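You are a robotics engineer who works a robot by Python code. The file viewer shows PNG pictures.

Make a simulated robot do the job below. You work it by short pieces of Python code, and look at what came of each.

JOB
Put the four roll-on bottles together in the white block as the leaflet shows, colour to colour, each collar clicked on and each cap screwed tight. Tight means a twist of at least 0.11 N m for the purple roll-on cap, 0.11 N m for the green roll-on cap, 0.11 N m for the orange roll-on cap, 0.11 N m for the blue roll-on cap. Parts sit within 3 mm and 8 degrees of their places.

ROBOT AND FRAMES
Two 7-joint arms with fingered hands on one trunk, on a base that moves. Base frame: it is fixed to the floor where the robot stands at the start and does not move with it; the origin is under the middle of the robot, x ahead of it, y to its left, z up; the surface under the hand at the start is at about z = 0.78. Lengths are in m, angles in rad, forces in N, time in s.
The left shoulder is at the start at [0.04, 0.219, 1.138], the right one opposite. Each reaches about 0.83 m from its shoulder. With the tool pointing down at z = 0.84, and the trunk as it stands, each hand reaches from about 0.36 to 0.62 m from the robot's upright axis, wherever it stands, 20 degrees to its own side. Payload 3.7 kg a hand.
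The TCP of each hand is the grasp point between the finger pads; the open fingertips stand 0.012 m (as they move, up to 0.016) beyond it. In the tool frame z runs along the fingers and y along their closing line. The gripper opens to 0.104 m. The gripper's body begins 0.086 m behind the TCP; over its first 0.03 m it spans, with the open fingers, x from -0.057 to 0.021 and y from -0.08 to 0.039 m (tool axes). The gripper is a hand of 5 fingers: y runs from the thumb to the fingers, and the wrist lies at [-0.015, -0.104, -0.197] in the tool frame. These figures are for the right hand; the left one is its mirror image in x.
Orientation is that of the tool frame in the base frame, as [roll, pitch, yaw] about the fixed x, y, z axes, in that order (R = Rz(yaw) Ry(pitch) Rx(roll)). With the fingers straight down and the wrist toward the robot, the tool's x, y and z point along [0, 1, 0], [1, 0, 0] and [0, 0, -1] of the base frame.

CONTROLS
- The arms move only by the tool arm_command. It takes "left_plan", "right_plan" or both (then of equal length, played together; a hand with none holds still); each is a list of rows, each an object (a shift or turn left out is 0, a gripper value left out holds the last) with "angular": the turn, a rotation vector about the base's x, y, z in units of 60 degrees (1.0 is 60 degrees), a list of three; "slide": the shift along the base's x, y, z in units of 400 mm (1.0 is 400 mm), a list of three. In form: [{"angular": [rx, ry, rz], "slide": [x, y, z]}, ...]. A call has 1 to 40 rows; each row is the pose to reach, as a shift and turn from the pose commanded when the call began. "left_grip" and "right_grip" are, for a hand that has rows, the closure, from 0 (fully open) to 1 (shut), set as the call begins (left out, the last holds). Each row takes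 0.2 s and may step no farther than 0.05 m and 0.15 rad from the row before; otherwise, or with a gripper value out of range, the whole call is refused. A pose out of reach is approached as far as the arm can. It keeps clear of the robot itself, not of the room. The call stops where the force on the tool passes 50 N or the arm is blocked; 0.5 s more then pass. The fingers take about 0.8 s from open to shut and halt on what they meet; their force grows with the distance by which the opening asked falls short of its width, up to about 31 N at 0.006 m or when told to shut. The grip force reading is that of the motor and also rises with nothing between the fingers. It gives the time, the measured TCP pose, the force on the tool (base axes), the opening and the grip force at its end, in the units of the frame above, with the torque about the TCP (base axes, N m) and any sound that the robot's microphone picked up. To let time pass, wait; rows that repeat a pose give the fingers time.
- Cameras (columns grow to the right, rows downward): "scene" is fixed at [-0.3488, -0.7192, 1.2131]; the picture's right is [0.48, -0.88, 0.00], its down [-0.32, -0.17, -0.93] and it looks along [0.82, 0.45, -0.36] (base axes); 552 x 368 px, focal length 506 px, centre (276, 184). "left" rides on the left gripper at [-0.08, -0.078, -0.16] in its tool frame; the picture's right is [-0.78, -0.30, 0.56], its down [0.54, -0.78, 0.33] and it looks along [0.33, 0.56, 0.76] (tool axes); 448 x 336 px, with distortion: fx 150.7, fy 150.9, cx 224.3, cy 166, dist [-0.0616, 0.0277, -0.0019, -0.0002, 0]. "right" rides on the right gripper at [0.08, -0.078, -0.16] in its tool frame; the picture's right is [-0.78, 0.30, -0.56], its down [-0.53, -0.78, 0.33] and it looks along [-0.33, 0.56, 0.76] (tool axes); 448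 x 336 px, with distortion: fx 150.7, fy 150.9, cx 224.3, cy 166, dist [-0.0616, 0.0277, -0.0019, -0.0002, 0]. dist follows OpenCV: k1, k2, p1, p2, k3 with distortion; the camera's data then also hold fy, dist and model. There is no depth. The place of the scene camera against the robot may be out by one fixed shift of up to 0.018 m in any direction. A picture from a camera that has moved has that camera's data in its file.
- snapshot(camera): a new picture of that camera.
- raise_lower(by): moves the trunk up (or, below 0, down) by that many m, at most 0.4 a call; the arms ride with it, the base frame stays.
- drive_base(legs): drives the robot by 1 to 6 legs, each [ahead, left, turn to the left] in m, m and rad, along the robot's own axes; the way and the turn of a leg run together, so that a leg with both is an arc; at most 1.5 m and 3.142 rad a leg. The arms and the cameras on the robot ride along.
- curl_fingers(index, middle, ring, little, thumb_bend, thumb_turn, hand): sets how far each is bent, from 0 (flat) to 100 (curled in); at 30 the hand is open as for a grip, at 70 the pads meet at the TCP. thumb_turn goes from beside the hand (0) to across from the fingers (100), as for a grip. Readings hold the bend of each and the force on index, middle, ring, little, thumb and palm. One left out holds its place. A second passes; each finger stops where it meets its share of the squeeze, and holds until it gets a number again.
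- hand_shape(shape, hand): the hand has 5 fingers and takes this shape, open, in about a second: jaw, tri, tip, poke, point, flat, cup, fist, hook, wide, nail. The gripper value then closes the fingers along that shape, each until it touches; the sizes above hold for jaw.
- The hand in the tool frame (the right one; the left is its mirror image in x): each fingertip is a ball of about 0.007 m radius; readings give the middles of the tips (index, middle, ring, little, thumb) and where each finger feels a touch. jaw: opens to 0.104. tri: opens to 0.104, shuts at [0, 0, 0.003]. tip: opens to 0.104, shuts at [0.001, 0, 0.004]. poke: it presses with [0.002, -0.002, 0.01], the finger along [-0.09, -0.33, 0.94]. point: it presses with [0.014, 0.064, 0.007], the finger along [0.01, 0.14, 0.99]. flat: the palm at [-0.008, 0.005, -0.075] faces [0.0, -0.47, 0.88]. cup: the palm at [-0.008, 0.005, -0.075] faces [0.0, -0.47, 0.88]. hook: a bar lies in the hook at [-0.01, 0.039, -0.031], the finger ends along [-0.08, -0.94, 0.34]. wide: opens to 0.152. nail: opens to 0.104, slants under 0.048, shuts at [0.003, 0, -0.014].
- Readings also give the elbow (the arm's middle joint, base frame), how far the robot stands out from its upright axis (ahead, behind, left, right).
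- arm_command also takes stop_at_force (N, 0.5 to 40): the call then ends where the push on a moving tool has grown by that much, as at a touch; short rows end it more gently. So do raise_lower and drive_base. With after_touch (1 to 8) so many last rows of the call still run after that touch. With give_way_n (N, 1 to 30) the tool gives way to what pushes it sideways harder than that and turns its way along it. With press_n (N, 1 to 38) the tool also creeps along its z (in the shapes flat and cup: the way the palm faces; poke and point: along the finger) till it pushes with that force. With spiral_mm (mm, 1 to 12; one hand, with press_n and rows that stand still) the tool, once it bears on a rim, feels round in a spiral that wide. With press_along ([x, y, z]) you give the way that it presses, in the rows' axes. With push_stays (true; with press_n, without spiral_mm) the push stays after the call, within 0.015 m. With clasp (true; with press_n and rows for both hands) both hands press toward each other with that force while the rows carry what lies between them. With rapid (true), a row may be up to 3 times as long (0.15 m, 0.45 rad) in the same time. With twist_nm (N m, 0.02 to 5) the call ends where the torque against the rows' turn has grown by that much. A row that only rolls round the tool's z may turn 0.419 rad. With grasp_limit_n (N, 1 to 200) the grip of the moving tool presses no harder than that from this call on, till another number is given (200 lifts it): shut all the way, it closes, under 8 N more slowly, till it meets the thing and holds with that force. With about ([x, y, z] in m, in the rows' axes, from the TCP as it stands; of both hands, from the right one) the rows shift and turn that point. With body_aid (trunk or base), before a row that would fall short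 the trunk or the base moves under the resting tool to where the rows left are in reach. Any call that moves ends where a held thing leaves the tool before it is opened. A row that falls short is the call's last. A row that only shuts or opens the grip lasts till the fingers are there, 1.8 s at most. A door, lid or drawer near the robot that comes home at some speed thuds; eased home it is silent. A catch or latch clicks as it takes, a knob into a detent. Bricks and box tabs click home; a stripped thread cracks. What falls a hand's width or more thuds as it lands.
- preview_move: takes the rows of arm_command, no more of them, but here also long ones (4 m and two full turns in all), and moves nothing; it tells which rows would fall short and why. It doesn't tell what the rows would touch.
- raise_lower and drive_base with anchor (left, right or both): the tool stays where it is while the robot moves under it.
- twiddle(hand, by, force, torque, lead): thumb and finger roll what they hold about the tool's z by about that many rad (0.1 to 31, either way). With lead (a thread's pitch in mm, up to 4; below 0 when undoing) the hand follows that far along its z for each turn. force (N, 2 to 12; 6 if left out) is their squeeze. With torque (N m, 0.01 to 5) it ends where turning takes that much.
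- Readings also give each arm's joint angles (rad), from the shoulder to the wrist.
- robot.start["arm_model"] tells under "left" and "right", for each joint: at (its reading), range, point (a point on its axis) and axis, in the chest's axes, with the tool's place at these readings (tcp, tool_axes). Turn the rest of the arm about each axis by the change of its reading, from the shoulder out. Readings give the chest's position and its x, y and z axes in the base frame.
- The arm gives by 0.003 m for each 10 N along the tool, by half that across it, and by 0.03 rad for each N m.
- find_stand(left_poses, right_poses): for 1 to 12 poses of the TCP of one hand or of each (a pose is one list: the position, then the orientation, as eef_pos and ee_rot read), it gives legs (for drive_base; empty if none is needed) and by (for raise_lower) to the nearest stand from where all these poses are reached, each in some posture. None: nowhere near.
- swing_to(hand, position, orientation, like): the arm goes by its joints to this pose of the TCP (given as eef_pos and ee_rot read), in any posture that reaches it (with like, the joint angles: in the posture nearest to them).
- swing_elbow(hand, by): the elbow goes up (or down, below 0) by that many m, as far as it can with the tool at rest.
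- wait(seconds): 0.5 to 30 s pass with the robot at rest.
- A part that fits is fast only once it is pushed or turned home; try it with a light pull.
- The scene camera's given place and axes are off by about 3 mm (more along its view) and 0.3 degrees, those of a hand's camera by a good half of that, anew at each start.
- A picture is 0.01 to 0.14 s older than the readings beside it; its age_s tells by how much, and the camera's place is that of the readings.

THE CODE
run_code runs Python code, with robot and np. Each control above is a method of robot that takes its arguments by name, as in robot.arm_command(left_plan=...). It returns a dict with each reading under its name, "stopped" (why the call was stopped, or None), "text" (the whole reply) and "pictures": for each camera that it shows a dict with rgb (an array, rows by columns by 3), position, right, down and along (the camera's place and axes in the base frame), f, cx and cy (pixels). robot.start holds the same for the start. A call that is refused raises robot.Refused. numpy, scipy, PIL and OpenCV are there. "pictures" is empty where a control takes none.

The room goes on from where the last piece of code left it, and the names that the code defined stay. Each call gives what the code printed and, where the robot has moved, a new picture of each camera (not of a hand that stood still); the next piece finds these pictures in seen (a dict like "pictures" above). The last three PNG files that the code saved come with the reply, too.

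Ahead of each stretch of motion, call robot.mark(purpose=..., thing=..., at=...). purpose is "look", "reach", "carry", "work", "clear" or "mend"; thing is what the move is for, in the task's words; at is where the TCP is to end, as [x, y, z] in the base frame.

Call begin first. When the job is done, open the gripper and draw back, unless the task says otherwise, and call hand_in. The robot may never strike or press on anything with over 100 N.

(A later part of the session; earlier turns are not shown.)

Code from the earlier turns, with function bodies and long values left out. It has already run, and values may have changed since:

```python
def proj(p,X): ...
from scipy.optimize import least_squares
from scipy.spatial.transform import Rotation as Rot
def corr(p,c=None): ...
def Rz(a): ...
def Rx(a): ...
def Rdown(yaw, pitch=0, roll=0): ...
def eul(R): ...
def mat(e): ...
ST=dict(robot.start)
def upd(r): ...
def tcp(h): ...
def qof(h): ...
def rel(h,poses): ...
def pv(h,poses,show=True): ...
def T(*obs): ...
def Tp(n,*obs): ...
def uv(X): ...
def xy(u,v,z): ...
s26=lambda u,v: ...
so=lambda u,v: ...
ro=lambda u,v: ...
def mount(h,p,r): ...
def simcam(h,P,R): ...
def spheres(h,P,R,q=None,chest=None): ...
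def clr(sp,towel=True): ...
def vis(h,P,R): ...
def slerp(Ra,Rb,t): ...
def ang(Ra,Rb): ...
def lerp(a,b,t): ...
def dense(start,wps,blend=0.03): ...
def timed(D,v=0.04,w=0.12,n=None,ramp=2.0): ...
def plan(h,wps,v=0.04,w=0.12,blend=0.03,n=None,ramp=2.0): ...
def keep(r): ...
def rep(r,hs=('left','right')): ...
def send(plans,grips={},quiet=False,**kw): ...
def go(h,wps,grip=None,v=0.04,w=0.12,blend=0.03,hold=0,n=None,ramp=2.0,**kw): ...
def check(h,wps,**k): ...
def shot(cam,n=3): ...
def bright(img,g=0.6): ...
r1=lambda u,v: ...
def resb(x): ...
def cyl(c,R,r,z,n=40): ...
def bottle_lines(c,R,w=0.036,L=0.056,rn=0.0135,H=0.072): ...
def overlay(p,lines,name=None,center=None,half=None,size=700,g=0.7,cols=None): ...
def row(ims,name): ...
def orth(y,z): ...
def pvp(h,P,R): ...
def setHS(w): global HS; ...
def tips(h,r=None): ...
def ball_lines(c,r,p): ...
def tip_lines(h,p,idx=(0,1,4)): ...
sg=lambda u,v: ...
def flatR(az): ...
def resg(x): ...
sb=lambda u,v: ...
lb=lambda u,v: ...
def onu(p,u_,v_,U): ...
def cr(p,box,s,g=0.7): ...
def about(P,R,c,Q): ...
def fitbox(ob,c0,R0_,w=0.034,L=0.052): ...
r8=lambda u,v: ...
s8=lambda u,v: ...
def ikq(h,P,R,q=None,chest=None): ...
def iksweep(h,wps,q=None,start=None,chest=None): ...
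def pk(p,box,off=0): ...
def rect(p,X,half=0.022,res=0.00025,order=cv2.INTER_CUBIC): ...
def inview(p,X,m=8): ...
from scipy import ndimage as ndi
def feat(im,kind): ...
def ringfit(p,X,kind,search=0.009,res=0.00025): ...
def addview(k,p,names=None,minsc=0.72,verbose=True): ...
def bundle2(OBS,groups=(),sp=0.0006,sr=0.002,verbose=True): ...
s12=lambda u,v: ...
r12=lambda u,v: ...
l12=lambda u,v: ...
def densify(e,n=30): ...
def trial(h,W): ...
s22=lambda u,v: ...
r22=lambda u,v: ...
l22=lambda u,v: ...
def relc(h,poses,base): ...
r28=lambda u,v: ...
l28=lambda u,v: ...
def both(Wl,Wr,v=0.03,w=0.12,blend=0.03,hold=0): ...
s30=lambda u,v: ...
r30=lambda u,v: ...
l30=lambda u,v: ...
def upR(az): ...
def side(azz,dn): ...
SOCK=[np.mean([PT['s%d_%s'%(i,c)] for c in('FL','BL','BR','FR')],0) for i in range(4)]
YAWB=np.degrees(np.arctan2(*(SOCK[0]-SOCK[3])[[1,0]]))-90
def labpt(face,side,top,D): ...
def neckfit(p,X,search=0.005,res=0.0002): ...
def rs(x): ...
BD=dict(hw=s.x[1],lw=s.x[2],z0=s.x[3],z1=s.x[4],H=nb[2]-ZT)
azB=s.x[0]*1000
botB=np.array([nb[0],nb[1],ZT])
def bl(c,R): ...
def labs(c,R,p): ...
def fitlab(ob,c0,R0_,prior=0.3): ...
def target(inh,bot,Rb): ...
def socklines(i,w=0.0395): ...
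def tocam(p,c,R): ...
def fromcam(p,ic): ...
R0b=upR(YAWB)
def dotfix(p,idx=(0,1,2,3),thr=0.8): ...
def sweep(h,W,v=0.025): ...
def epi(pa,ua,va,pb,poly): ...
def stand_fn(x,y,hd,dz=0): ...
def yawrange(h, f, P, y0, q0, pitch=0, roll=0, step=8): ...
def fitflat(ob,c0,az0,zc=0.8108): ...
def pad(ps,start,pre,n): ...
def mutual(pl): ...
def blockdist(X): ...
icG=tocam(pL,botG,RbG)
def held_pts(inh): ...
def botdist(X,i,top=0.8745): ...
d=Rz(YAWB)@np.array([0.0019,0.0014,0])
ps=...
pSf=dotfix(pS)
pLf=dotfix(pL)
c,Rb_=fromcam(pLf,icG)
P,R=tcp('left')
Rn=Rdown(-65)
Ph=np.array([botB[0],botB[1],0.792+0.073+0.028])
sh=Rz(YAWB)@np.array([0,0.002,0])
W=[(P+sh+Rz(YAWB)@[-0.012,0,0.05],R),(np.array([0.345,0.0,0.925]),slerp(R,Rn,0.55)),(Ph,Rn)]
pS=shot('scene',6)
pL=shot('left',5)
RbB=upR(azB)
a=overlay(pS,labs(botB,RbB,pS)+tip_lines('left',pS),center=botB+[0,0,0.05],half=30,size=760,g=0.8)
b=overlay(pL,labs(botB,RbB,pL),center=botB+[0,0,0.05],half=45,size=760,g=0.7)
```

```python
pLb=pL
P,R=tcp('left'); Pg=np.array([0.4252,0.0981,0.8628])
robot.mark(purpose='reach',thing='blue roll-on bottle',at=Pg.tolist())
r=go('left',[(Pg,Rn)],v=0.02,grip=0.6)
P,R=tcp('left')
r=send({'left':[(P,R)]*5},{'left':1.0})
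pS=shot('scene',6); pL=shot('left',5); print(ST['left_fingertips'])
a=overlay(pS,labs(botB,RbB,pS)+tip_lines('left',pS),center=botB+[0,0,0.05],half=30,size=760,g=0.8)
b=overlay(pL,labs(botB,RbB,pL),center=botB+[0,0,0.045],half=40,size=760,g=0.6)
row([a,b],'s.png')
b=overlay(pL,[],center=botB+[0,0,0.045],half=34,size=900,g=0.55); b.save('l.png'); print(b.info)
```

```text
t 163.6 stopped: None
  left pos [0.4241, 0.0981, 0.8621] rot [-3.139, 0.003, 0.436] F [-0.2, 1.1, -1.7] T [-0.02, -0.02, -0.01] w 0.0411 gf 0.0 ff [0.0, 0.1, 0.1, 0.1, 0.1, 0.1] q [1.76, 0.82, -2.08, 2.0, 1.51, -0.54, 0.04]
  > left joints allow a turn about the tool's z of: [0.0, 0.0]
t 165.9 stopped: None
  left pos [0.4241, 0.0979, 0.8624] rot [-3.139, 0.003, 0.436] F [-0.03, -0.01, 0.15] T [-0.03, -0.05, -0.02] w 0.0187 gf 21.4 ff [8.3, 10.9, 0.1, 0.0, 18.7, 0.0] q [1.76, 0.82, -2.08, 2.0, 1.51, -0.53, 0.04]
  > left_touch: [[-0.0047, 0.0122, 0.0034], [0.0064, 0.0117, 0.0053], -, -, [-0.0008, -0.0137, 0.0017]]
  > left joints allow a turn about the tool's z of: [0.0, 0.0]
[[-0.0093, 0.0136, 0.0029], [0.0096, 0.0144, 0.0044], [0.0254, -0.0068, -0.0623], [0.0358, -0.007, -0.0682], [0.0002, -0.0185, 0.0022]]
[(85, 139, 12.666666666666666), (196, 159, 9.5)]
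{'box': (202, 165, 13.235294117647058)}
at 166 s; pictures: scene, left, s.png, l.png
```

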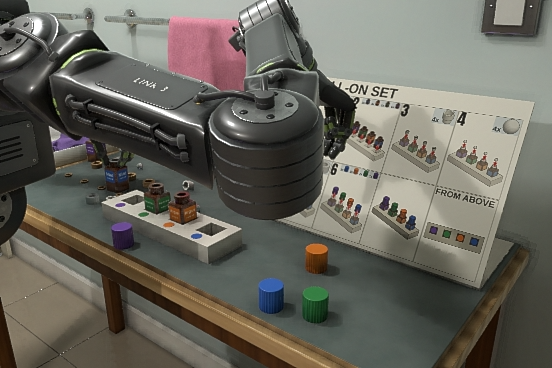

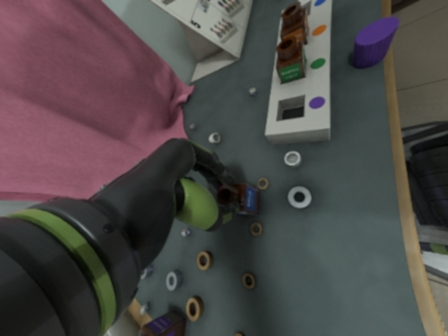

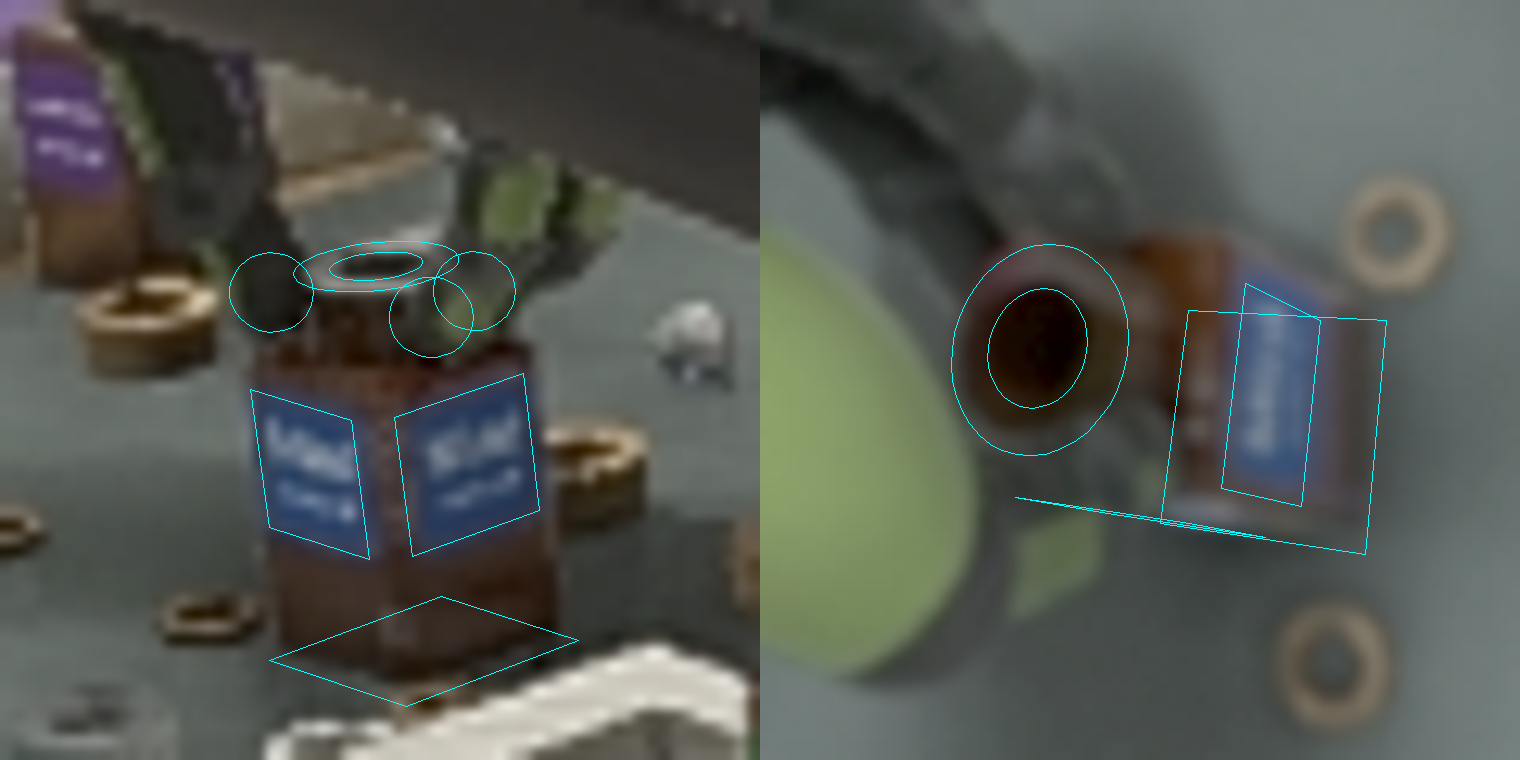

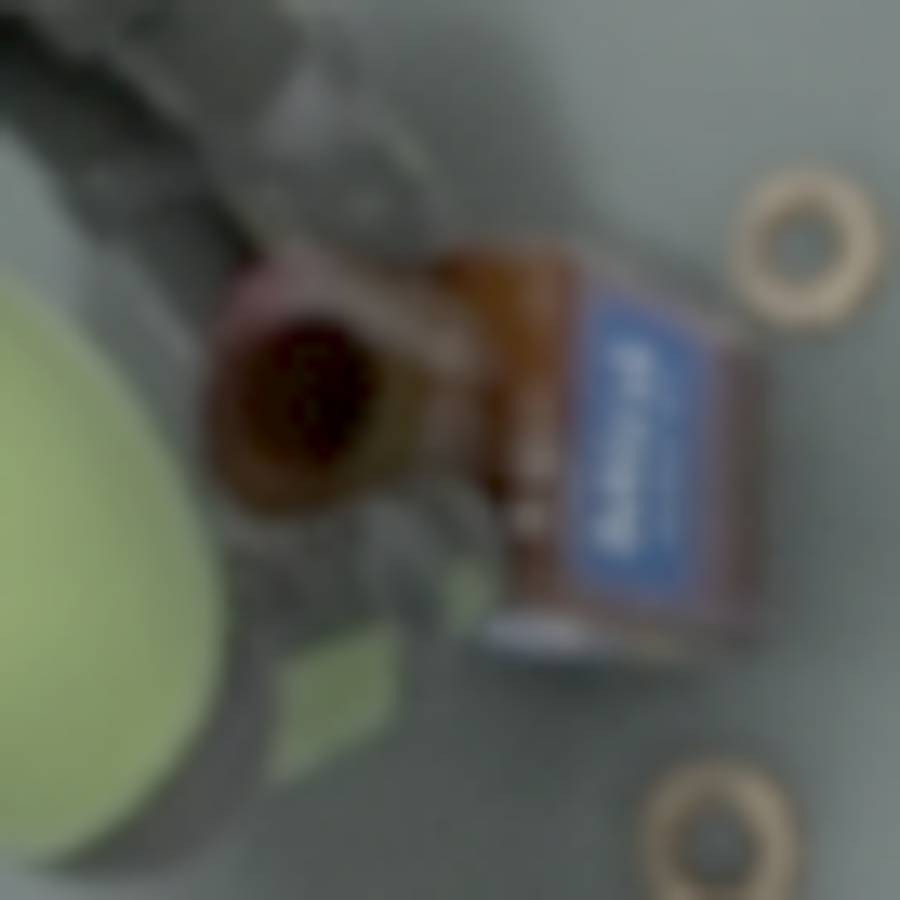

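```python
def labfeat(p,col):
    a=p['rgb'].astype(float)+8; s=a.sum(2); r_,g_,b_=a[...,0]/s,a[...,1]/s,a[...,2]/s
    return {'blue':b_-r_,'green':g_-r_,'purple':b_-g_+0.3*(b_-r_),'orange':r_-b_}[col]
def edgeobs(p,c,R,col,rng=2.0,minang=0.12):
    f=labfeat(p,col); pc=corr(p); obs=[]
    for fc in range(4):
        n=R@Rz(90*fc)@[1,0,0]; vdir=pc['position']-(c+R@[0,0,0.04]+n*0.019); 
        if vdir@n/np.linalg.norm(vdir)<minang: continue
        C=[labpt(fc,s_,t_,BD) for s_,t_ in((-1,0),(1,0),(1,1),(-1,1))]; Q=proj(pc,np.array([c+R@x for x in C])); cen=Q.mean(0)
        for k in range(4):
            a,b=C[k],C[(k+1)%4]; qa,qb=Q[k],Q[(k+1)%4]; t=(qb-qa)/np.linalg.norm(qb-qa); nn=np.array([t[1],-t[0]]); nn*=np.sign(nn@((qa+qb)/2-cen))
            for s in np.linspace(0.2,0.8,5):
                X=a*(1-s)+b*s; q=proj(pc,c+R@X)[0]; ds=np.arange(-rng-0.75,rng+0.76,0.25)
                pr=np.mean([ndi.map_coordinates(f,[q[1]+ds*nn[1]+e*t[1],q[0]+ds*nn[0]+e*t[0]],order=1) for e in(-0.7,0,0.7)],0)
                g=-(pr[6:]-pr[:-6]); dd=ds[3:-3]; g2=np.clip(g,0,None)**2
                if g.max()<0.02: continue
                obs.append((X,q+nn*(g2@dd/g2.sum()),nn,g.max()))
    return obs
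def edgefit(ps,c,R,col,tilt=False,it=3):
    for _ in range(it):
        OB=[edgeobs(p,c,R,col) for p in ps]
        def pose(x): return c+x[:3]*0.001*np.array([1,1,1. if tilt else 0]),Rot.from_rotvec(np.radians(x[3:6])*np.array([tilt,tilt,1.])).as_matrix()@R
        def rs(x):
            c2_,R2=pose(x); o=[]
            for j,(p,ob) in enumerate(zip(ps,OB)):
                q=proj(corr(p),np.array([c2_+R2@a[0] for a in ob]))+x[6+3*j:8+3*j]
                o+=[(qq-a[1])@a[2]+x[8+3*j] for qq,a in zip(q,ob)]; o+=list(x[6+3*j:8+3*j]*1.5)
            return np.array(o+list(x[:6]*0.02))
        s=least_squares(rs,np.zeros(6+3*len(ps)),loss='soft_l1',f_scale=0.3); c,R=pose(s.x)
    print('n',[len(o) for o in OB],'rms',np.sqrt(np.mean(s.fun**2)).round(2),'c',c.round(4),'az',np.degrees(np.arctan2(R[1,0],R[0,0])).round(2),'axis',R[:,2].round(3),'nuis',s.x[6:].round(2))
    return c,R
for ps in ([pLb],[pL],[pS],[pS,pL]): cB,RB=edgefit(ps,botB,upR(azB+2),'blue')
a=overlay(pS,labs(cB,RB,pS),center=botB+[0,0,0.05],half=30,size=760,g=0.8)
b=overlay(pL,labs(cB,RB,pL),center=botB+[0,0,0.045],half=40,size=760,g=0.6)
row([a,b],'s.png')
```

```text
n [20] rms 0.15 c [0.4254 0.0986 0.792 ] az 174.85 axis [0. 0. 1.] nuis [0.03 0.01 0.56]
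n [20] rms 0.15 c [0.4259 0.0976 0.792 ] az 179.4 axis [0. 0. 1.] nuis [0.03 0.01 0.66]
n [40] rms 0.19 c [0.426  0.0977 0.792 ] az 176.32 axis [0. 0. 1.] nuis [-0.   -0.03  0.45]
n [40, 20] rms 0.21 c [0.4258 0.097  0.792 ] az 177.1 axis [0. 0. 1.] nuis [-0.18 -0.07  0.44 -0.02 -0.05  0.6 ]
[(85, 139, 12.666666666666666), (196, 159, 9.5)]
at 166 s; pictures: s.png
```

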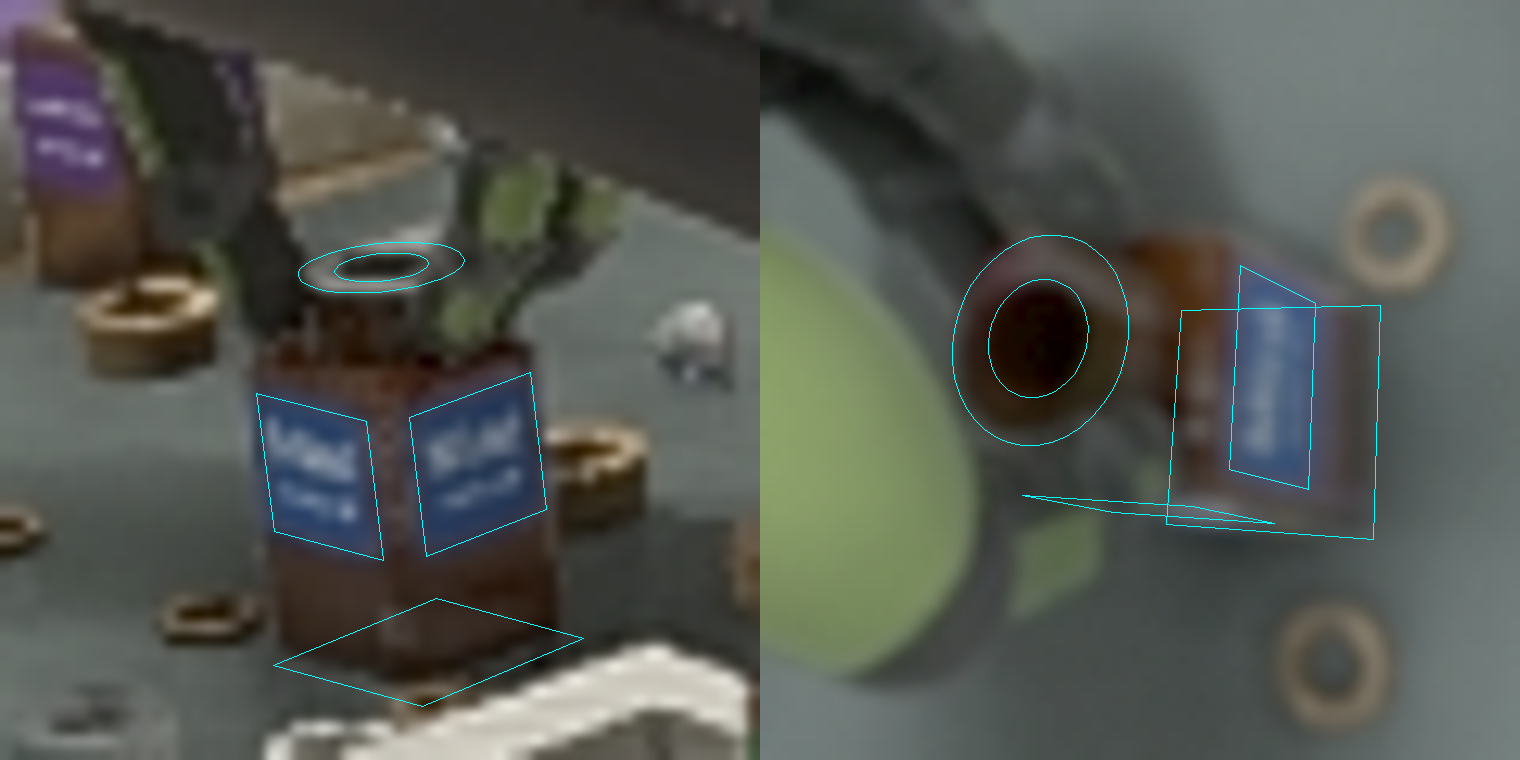

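```python
robot.mark(purpose='look',thing='white block',at=tcp('right')[0].tolist())
r=robot.swing_elbow(hand='right',by=0.09); upd(r); print(r['right_elbow'],r['right_joint angles'],r['stopped'],r['time_s'])
RB=upR(177.5); Xn,sn=neckfit(pL,botB+[0,0,0.073]); print(Xn,sn)
cB=np.array([0.4256,0.0976,0.792]); icB=tocam(pL,cB,RB)
P,R=tcp('left'); inh=(R.T@(cB-P),R.T@RB); print(inh[0])
Pi,Ri=target(inh,SOCK[3]+[0,0,0.005],upR(YAWB+180)); print(Pi,eul(Ri))
setHS(0.022)
W=[(P+[0,0,0.045],R),(np.array([0.415,-0.05,0.93]),slerp(R,Ri,0.4)),(np.array([0.38,-0.225,0.93]),slerp(R,Ri,0.9)),(Pi+[0.003,0,0.02],Ri),(Pi,Ri)]
trial('left',W)
pts=[held_pts(inh)@Rp.T+Pp for Pp,Rp in plan('left',W,v=0.015)]
print('held clearance',[round(min(botdist(x,i) for a in pts for x in a),3) for i in (1,2)])
sweep('left',W,v=0.06)
```

```text
[-0.0124, -0.531, 1.1876] [1.037, 1.831, -0.969, 2.335, -1.979, 1.203, -2.047] None 168.2
[0.42520156 0.09670137 0.865     ] 0.6923084259033203
[0.00133567 0.00123146 0.07049227]
[ 0.30533056 -0.24634363  0.90186073] [-3.1389999999999993, 0.0040000000000000036, 0.3132416641088447]
14 every row is in reach | q [ 1.82 -0.23 -1.9   1.67  1.26 -0.67  0.9 ] 0.0002 0.068 ('table', 1)
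held clearance [np.float64(0.034), np.float64(0.017)]
[0.401 0.169 0.877] 0.0 rail 0.231 other 0.398 0.073 ('table', 1)
[0.403 0.149 0.91 ] 0.0 rail 0.215 other 0.368 0.106 ('table', 1)
[0.409 0.094 0.919] 0.0001 rail 0.205 other 0.314 0.115 ('table', 1)
[0.415 0.039 0.927] 0.0001 rail 0.195 other 0.262 0.123 ('table', 1)
[ 0.416 -0.018  0.93 ] 0.0001 rail 0.193 other 0.211 0.126 ('table', 1)
[ 0.415 -0.074  0.93 ] 0.0001 rail 0.194 other 0.165 0.126 ('table', 1)
[ 0.413 -0.13   0.93 ] 0.0001 rail 0.196 other 0.119 0.114 ('leaf', 7)
[ 0.381 -0.173  0.926] 0.0 rail 0.225 other 0.085 0.122 ('table', 1)
[ 0.345 -0.19   0.915] 0.0 rail 0.261 other 0.08 0.111 ('table', 1)
[ 0.343 -0.191  0.902] 0.0 rail 0.269 other 0.091 0.098 ('table', 1)
at 168 s; pictures: scene
```

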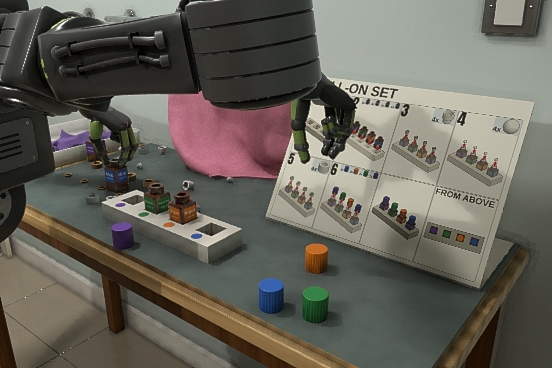

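```python
robot.mark(purpose='carry',thing='blue roll-on bottle',at=(Pi-[0,0,0.029]).tolist())
r=go('left',W,v=0.04,hold=2)
pS=shot('scene',8); pL=shot('left',5); pR=shot('right',5)
pSf=dotfix(pS); pLf=dotfix(pL); pRf=dotfix(pR)
c,Rb_=fromcam(pLf,icB); print('offset',(Rz(-YAWB)@(c-SOCK[3])).round(4),Rb_.round(3))
for ps in ([pSf],[pLf],[pRf],[pSf,pLf,pRf]):
    try:
        c2_,R2=edgefit(ps,c,Rb_,'blue'); print((Rz(-YAWB)@(c2_-SOCK[3])).round(4))
    except Exception as e: print(e)
a=overlay(pSf,labs(c,Rb_,pSf)+socklines(3),center=SOCK[3]+[0,0,0.035],half=32,size=760,g=0.8)
b=overlay(pLf,labs(c,Rb_,pLf)+socklines(3),center=SOCK[3]+[0,0,0.04],half=40,size=760,g=0.7)
row([a,b],'s.png')
overlay(pRf,labs(c,Rb_,pRf)+socklines(3),name='r.png',center=SOCK[3]+[0,0,0.02],half=50,size=760,g=0.7).info
```

```text
t 171.5 stopped: None
  left pos [0.3052, -0.2488, 0.9019] rot [3.139, 0.003, 0.308] F [0.6, -0.19, -0.51] T [0.01, 0.01, 0.02] w 0.0156 gf 31.3 ff [12.4, 18.1, 0.1, 0.0, 29.1, 0.0] q [1.48, -0.17, -1.64, 1.67, 1.07, -1.0, 0.71]
  > left_touch: [[-0.0076, 0.0101, 0.0033], [0.0031, 0.0101, 0.0052], -, -, [-0.0072, -0.0152, 0.0039]]
  > left joints allow a turn about the tool's z of: [1.222, -0.873]
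dotfix scene 4 [0.5 0.2 0. ]
dotfix left 3 [-2.  -0.9  0. ]
dotfix right 0 [0. 0. 0.]
offset [0.001  0.0006 0.0058] [[-0.985 -0.174 -0.003]
 [ 0.174 -0.985  0.002]
 [-0.003  0.001  1.   ]]
n [40] rms 0.19 c [ 0.3025 -0.2483  0.8322] az -174.75 axis [-0.003  0.001  1.   ] nuis [-0.01  0.01  0.37]
[-0.0039 -0.0019  0.0058]
n [16] rms 0.72 c [ 0.3037 -0.2418  0.8322] az 174.08 axis [-0.003  0.002  1.   ] nuis [-0.05 -0.02  0.69]
[-0.0038  0.0047  0.0058]
n [12] rms 0.33 c [ 0.3039 -0.243   0.8322] az 177.27 axis [-0.003  0.001  1.   ] nuis [-0.01 -0.02 -0.78]
[-0.0034  0.0035  0.0058]
n [40, 31, 2] rms 0.25 c [ 0.3047 -0.2467  0.8322] az -174.68 axis [-0.003  0.001  1.   ] nuis [-0.03  0.51  0.37  0.15  0.13  0.11  0.08 -0.09 -0.41]
[-0.002   0.      0.0058]
[(178, 178, 11.875), (200, 159, 9.5)]
at 172 s; pictures: scene, left, s.png, r.png
```

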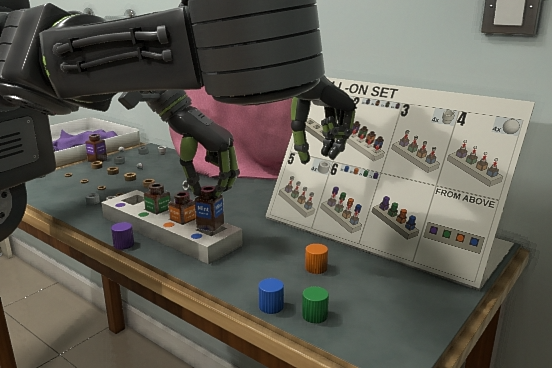

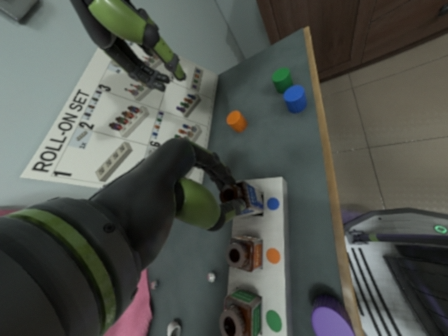

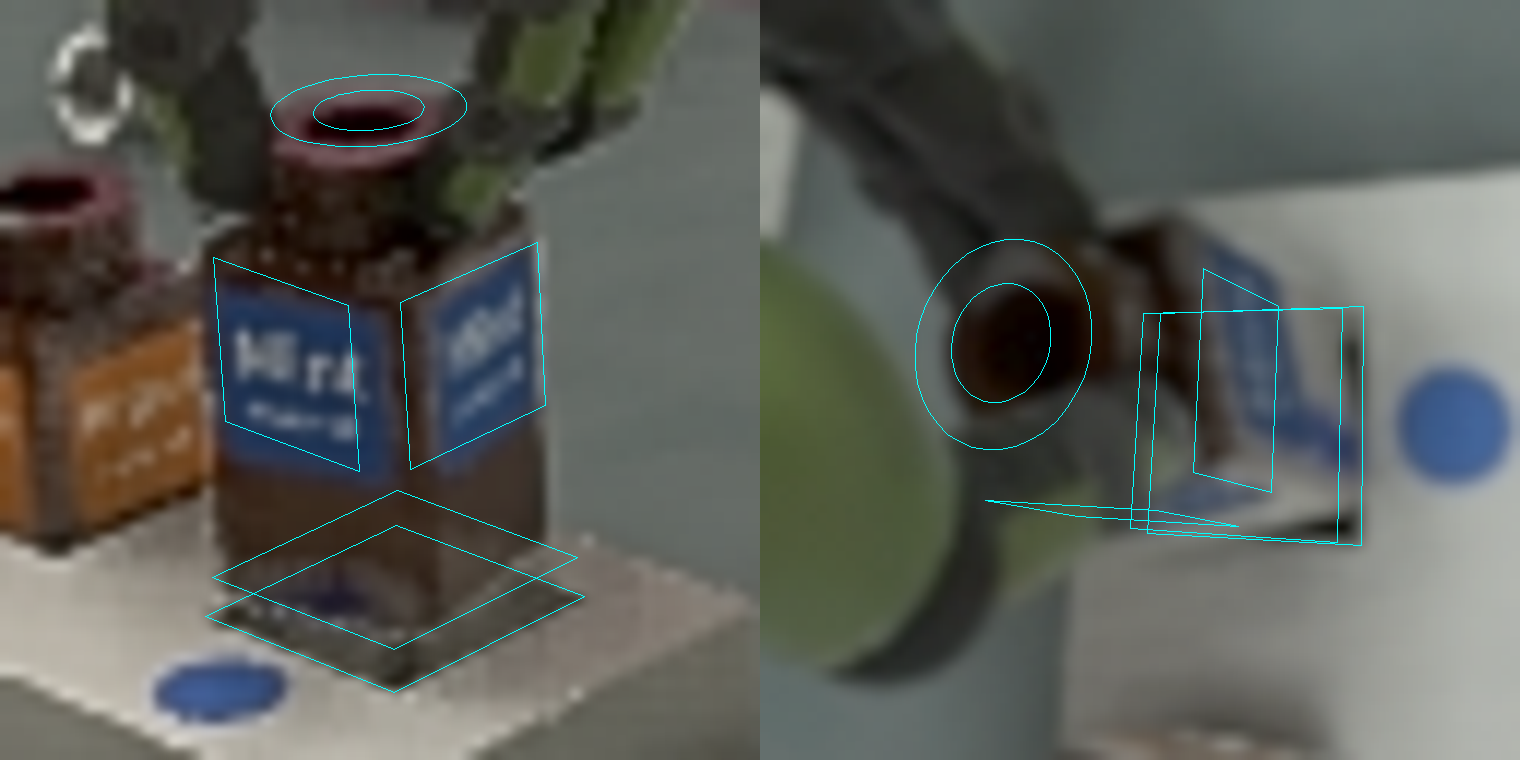

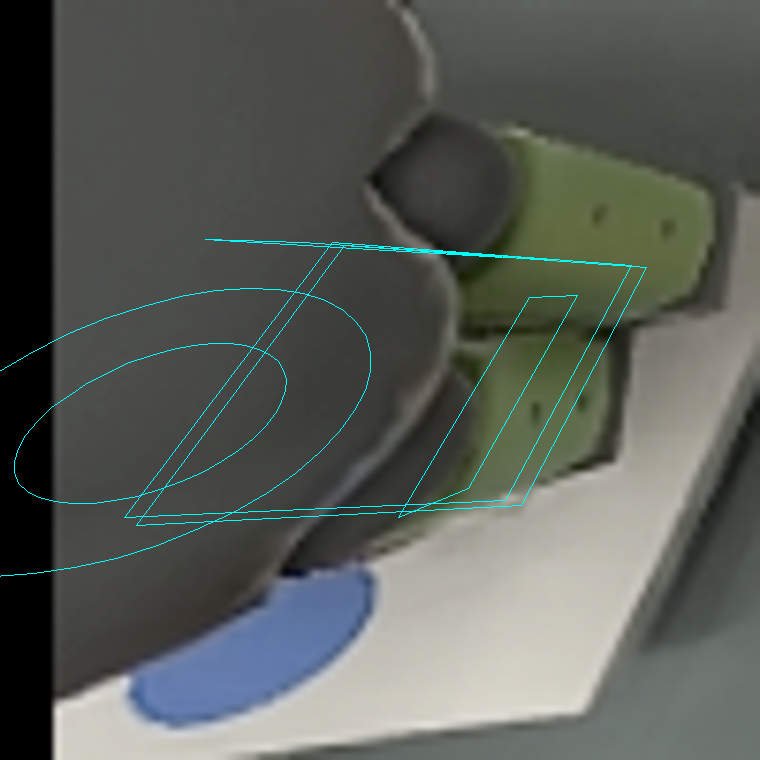

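```python
S=pk(pSf,(178,178,11.875)); Lk=pk(pLf,(200,159,9.5),760)
# faces of R0b frame: 2 = toward robot, 3 = right, 1 = left
ob=[((2,-1,1),S(218,290)),((2,1,1),S(382,316)),((2,1,0),S(390,480)),((2,-1,0),S(230,450)),((3,-1,1),S(432,305)),((3,-1,0),S(440,472)),((3,1,1),S(527,248)),((3,1,0),S(536,408)),('neck',S(358,122)),('neck',Lk(1025,338)),((2,1,1),Lk(1200,232)),((2,1,0),Lk(1278,285)),((2,-1,1),Lk(1245,437))]
c,Rb_=fitlab(ob,SOCK[3]+[0,0,0.005],Rz(17)@R0b)
for ps in ([pSf],[pSf,pLf]):
    c2_,R2=edgefit(ps,c,Rb_,'blue',tilt=len(ps)>1); print((Rz(-YAWB)@(c2_-SOCK[3])).round(4))
print((Rz(-YAWB)@(c-SOCK[3])).round(4))
a=overlay(pSf,labs(c,Rb_,pSf)+socklines(3),center=SOCK[3]+[0,0,0.035],half=32,size=760,g=0.8)
b=overlay(pLf,labs(c,Rb_,pLf)+socklines(3),center=SOCK[3]+[0,0,0.04],half=40,size=760,g=0.6)
row([a,b],'s.png'); print(ST['left_fingertips'])
```

```text
res [-0.5 -0.2 -0.2  0.2 -0.   0.4 -0.5  0.2 -0.2  0.5 -0.1  0.4  0.1 -0.7
 -0.  -0.4 -0.1  0.3 -0.3  0.1  0.1  0.3 -0.3 -1.  -0.7 -0.8]
bottom [ 0.3046 -0.2468  0.8312] axis [-0.003  0.002  1.   ] az 4.5
n [40] rms 0.19 c [ 0.3042 -0.247   0.8312] az 5.23 axis [-0.003  0.002  1.   ] nuis [-0.01  0.01  0.38]
[-0.0024 -0.0004  0.0048]
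n [40, 32] rms 0.24 c [ 0.3036 -0.2466  0.8307] az 5.73 axis [0.021 0.004 1.   ] nuis [-0.01  0.01  0.35 -0.03 -0.01  0.03]
[-0.0031 -0.0001  0.0043]
[-0.002  -0.0001  0.0048]
[(178, 178, 11.875), (200, 159, 9.5)]
[[-0.0092, 0.0135, 0.003], [0.0051, 0.0131, 0.0032], [0.0251, -0.0045, -0.066], [0.0374, -0.0059, -0.0708], [-0.0071, -0.0197, 0.0033]]
at 172 s; pictures: s.png
```

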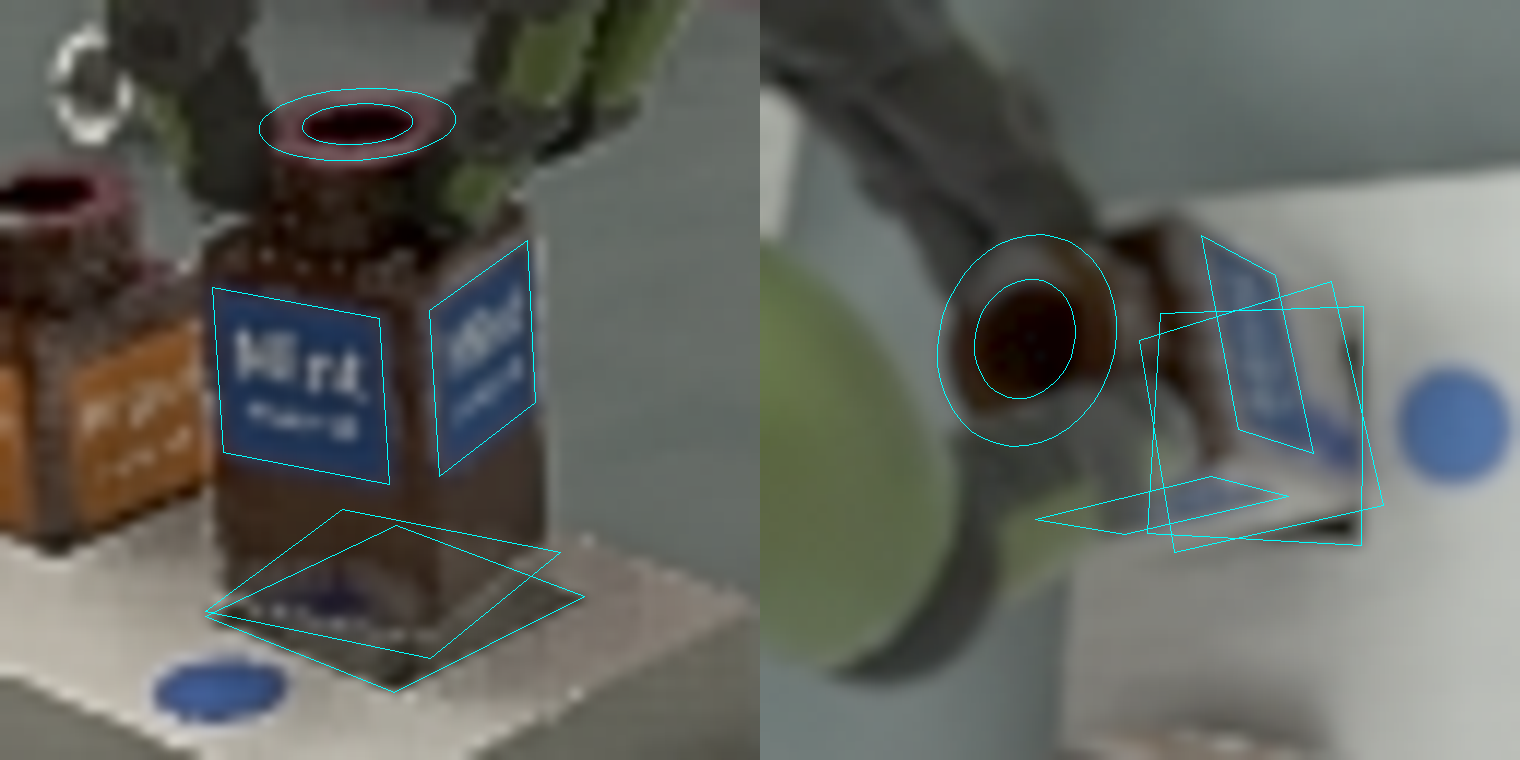

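```python
P,R=tcp('left'); cB=np.array([0.3044,-0.2468,0.8312]); RB=Rz(5.0); icB=tocam(pLf,cB,RB)
P1,R1=about(P,R,cB,Rz(-14.8)); P1=P1+(SOCK[3]-cB)*[1,1,0]+[0,0,-0.002]
robot.mark(purpose='carry',thing='blue roll-on bottle',at=(P1-[0,0,0.027]).tolist())
r=go('left',[(P1,R1)],w=0.1,hold=1)
pS=shot('scene',8); pL=shot('left',5)
pSf=dotfix(pS); pLf=dotfix(pL)
c,Rb_=fromcam(pLf,icB); print('offset',(Rz(-YAWB)@(c-SOCK[3])).round(4),np.degrees(np.arctan2(Rb_[1,0],Rb_[0,0])))
for ps in ([pSf],[pLf],[pSf,pLf]):
    c2_,R2=edgefit(ps,c,Rb_,'blue'); print((Rz(-YAWB)@(c2_-SOCK[3])).round(4))
a=overlay(pSf,labs(c,Rb_,pSf)+socklines(3),center=SOCK[3]+[0,0,0.035],half=32,size=760,g=0.8)
b=overlay(pLf,labs(c,Rb_,pLf)+socklines(3),center=SOCK[3]+[0,0,0.04],half=40,size=760,g=0.7)
row([a,b],'s.png'); print(ST['left_fingertips'])
```

```text
t 173.2 stopped: None
  left pos [0.3084, -0.2473, 0.8992] rot [3.141, 0.001, 0.048] F [0.0, -0.3, 0.0] T [0.01, -0.02, 0.0] w 0.016 gf 30.9 ff [8.7, 16.3, 0.0, 0.0, 26.1, 0.0] q [1.46, -0.15, -1.62, 1.59, 1.29, -0.91, 0.28]
  > left_touch: [[-0.0081, 0.0078, 0.0024], [0.0095, 0.0109, 0.0033], -, -, [-0.0019, -0.0131, 0.0017]]
  > left joints allow a turn about the tool's z of: [1.047, -1.047]
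dotfix scene 4 [0.5 0.2 0. ]
dotfix left 3 [-0.7 -1.3  0. ]
offset [0.0005 0.002  0.0022] -9.857579216574079
n [40] rms 0.28 c [ 0.3113 -0.2462  0.8286] az -10.47 axis [-0.001 -0.004  1.   ] nuis [-0.01 -0.01  0.46]
[0.0044 0.0016 0.0022]
n [32] rms 0.24 c [ 0.3119 -0.2462  0.8286] az -9.79 axis [-0.001 -0.004  1.   ] nuis [ 0.03 -0.03  0.22]
[0.0051 0.0017 0.0022]
n [40, 32] rms 0.28 c [ 0.3117 -0.2462  0.8286] az -10.1 axis [-0.001 -0.004  1.   ] nuis [-0.17  0.06  0.47 -0.08 -0.06  0.22]
[0.0049 0.0017 0.0022]
[(178, 178, 11.875), (201, 157, 9.5)]
[[-0.0101, 0.0114, 0.0028], [0.0121, 0.0156, 0.0028], [0.0251, -0.0045, -0.066], [0.0374, -0.0059, -0.0708], [-0.003, -0.0165, 0.0014]]
at 173 s; pictures: scene, left, s.png
```

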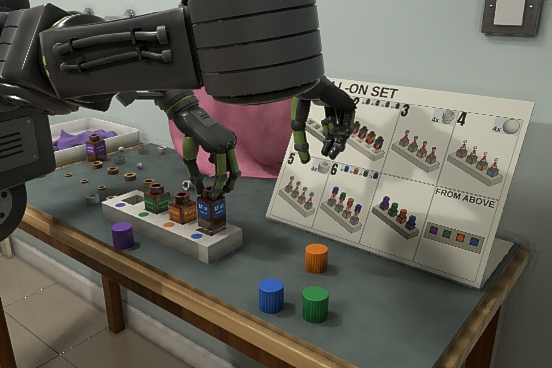

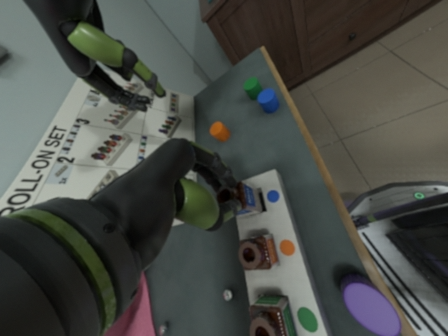

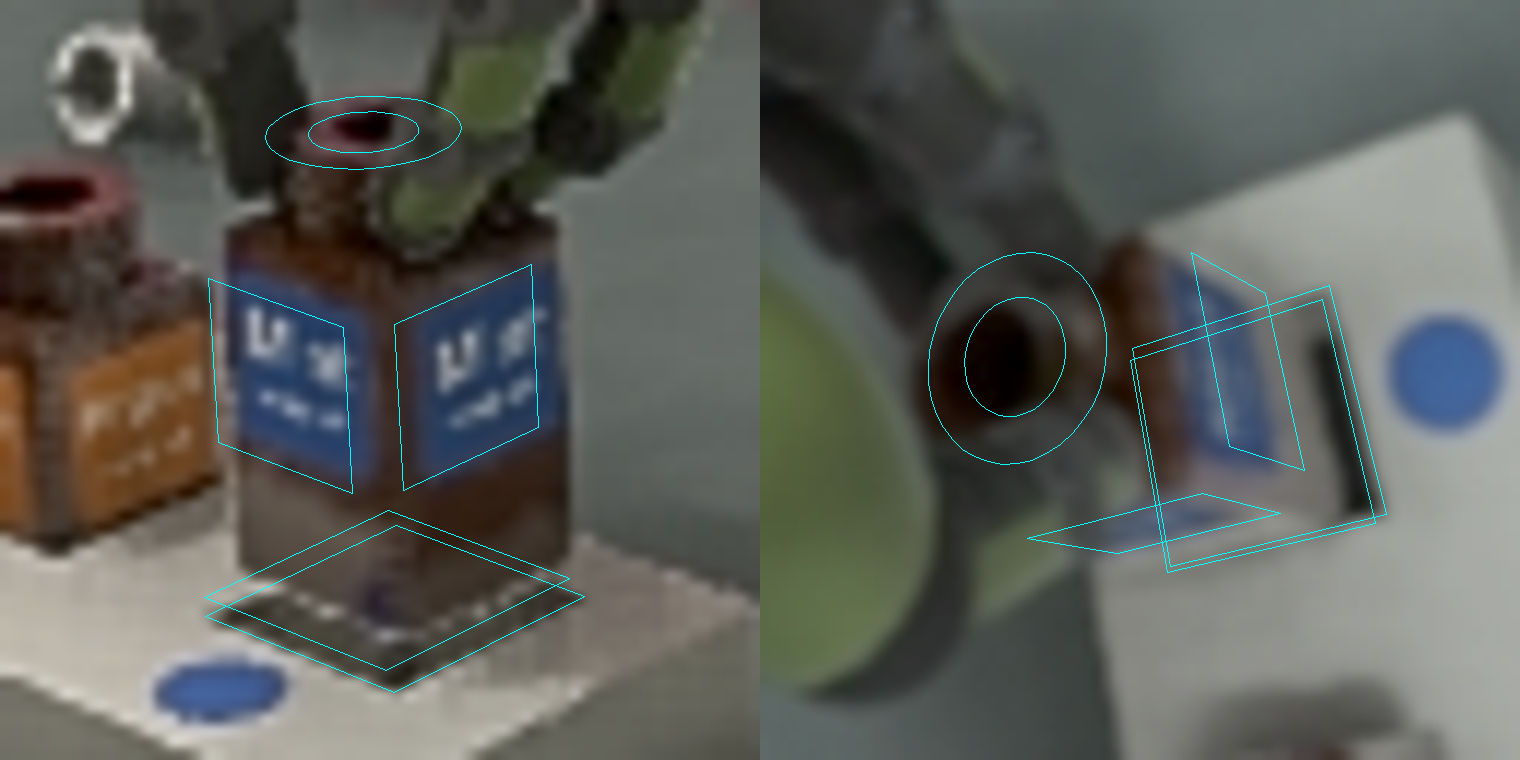

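```python
P,R=tcp('left'); cB,RB=c2_,R2; icB=tocam(pLf,cB,RB)
P1=P+(SOCK[3]-cB)*[1,1,0]
r=send({'left':[((P+P1)/2,R),(P1,R),(P1,R),(P1,R)]},grasp_limit_n=14)
def look_bottle(i,ic,col,n=6):
    pS=shot('scene',n); pL=shot('left',4); pSf=dotfix(pS); pLf=dotfix(pL)
    c,Rb_=fromcam(pLf,ic); print('offset',(Rz(-YAWB)@(c-SOCK[i])).round(4),np.degrees(np.arctan2(Rb_[1,0],Rb_[0,0])).round(1))
    for ps in ([pSf],[pLf],[pSf,pLf]):
        try: c2_,R2=edgefit(ps,c,Rb_,col); print('   ',(Rz(-YAWB)@(c2_-SOCK[i])).round(4))
        except Exception as e: print(e); c2_,R2=c,Rb_
    a=overlay(pSf,labs(c2_,R2,pSf)+socklines(i),center=SOCK[i]+[0,0,0.03],half=32,size=760,g=0.8)
    b=overlay(pLf,labs(c2_,R2,pLf)+socklines(i),center=SOCK[i]+[0,0,0.03],half=42,size=760,g=0.7)
    row([a,b],'s.png'); print(ST['left_fingertips'])
    return c2_,R2,pSf,pLf
cB,RB,pSf,pLf=look_bottle(3,icB,'blue')
```

```text
t 174.5 stopped: None
  left pos [0.3016, -0.2489, 0.9] rot [3.141, 0.001, 0.048] F [-0.13, 0.12, -0.79] T [-0.03, 0.0, 0.0] w 0.0191 gf 14.7 ff [8.3, 12.8, 0.0, 0.0, 10.8, 0.0] q [1.46, -0.16, -1.62, 1.61, 1.28, -0.92, 0.31]
  > left_touch: [[-0.0059, 0.0105, 0.0032], [0.0083, 0.0143, 0.0039], -, -, [0.0008, -0.0131, 0.0034]]
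  > left joints allow a turn about the tool's z of: [1.047, -1.047]
dotfix scene 4 [0.5 0.2 0. ]
dotfix left 3 [-2.  -1.2  0. ]
offset [-0.0008 -0.0007  0.0023] -10.1
n [40] rms 0.32 c [ 0.3055 -0.2499  0.8287] az -26.15 axis [-0.003 -0.004  1.   ] nuis [-0.01  0.    0.48]
    [-0.0007 -0.003   0.0023]
n [20] rms 0.32 c [ 0.3064 -0.2483  0.8287] az -20.68 axis [-0.003 -0.004  1.   ] nuis [0.05 0.02 0.58]
    [-0.0001 -0.0013  0.0023]
n [40, 20] rms 0.35 c [ 0.3058 -0.2495  0.8287] az -25.13 axis [-0.003 -0.004  1.   ] nuis [-0.11  0.05  0.49 -0.01  0.01  0.5 ]
    [-0.0004 -0.0026  0.0023]
[(178, 181, 11.875), (199, 159, 9.047619047619047)]
[[-0.01, 0.0122, 0.0031], [0.011, 0.0174, 0.0039], [0.0251, -0.0045, -0.066], [0.0374, -0.0059, -0.0708], [0.001, -0.0168, 0.0025]]
at 174 s; pictures: scene, left, s.png
```

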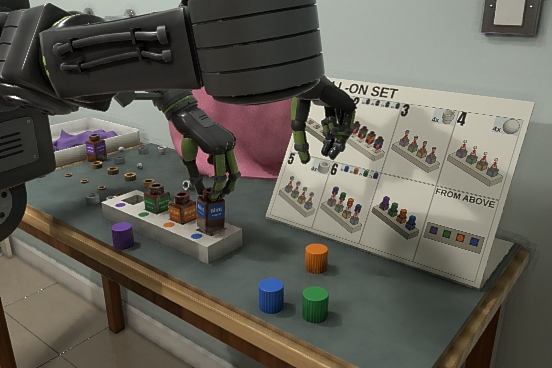

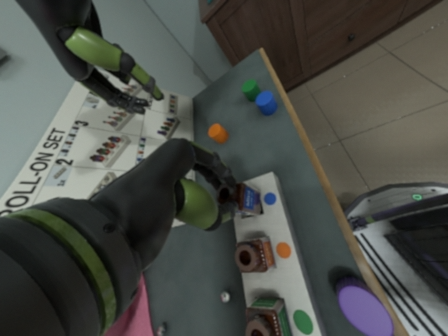

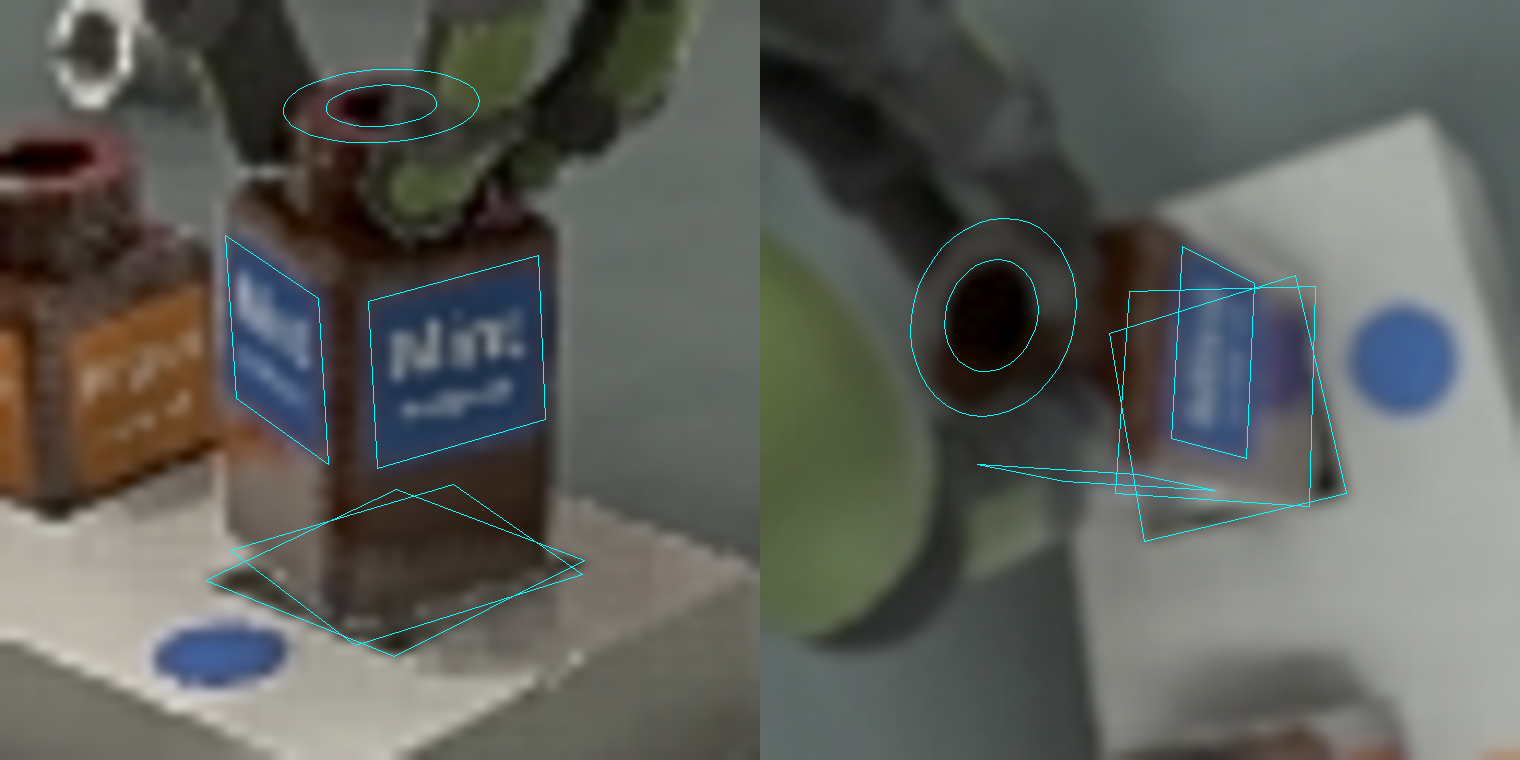

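```python
c2_,R2=edgefit([pSf,pLf],cB,RB,'blue',tilt=True,it=4); print((Rz(-YAWB)@(c2_-SOCK[3])).round(4))
print(neckfit(pLf,c2_+R2[:,2]*0.073),c2_+R2[:,2]*0.073)
a=overlay(pSf,labs(c2_,R2,pSf)+socklines(3),center=SOCK[3]+[0,0,0.03],half=32,size=760,g=0.8)
b=overlay(pLf,labs(c2_,R2,pLf)+socklines(3),center=SOCK[3]+[0,0,0.03],half=42,size=760,g=0.6)
row([a,b],'s.png')
```

```text
n [40, 20] rms 0.2 c [ 0.304  -0.2458  0.8285] az -23.91 axis [ 0.041 -0.078  0.996] nuis [ 0.03 -0.04  0.43  0.06  0.01  0.3 ]
[-0.0029  0.0008  0.0022]
(array([ 0.30594021, -0.25048389,  0.90125283]), 0.8060401678085327) [ 0.30694021 -0.25148389  0.90125283]
[(178, 181, 11.875), (199, 159, 9.047619047619047)]
at 174 s; pictures: s.png
```

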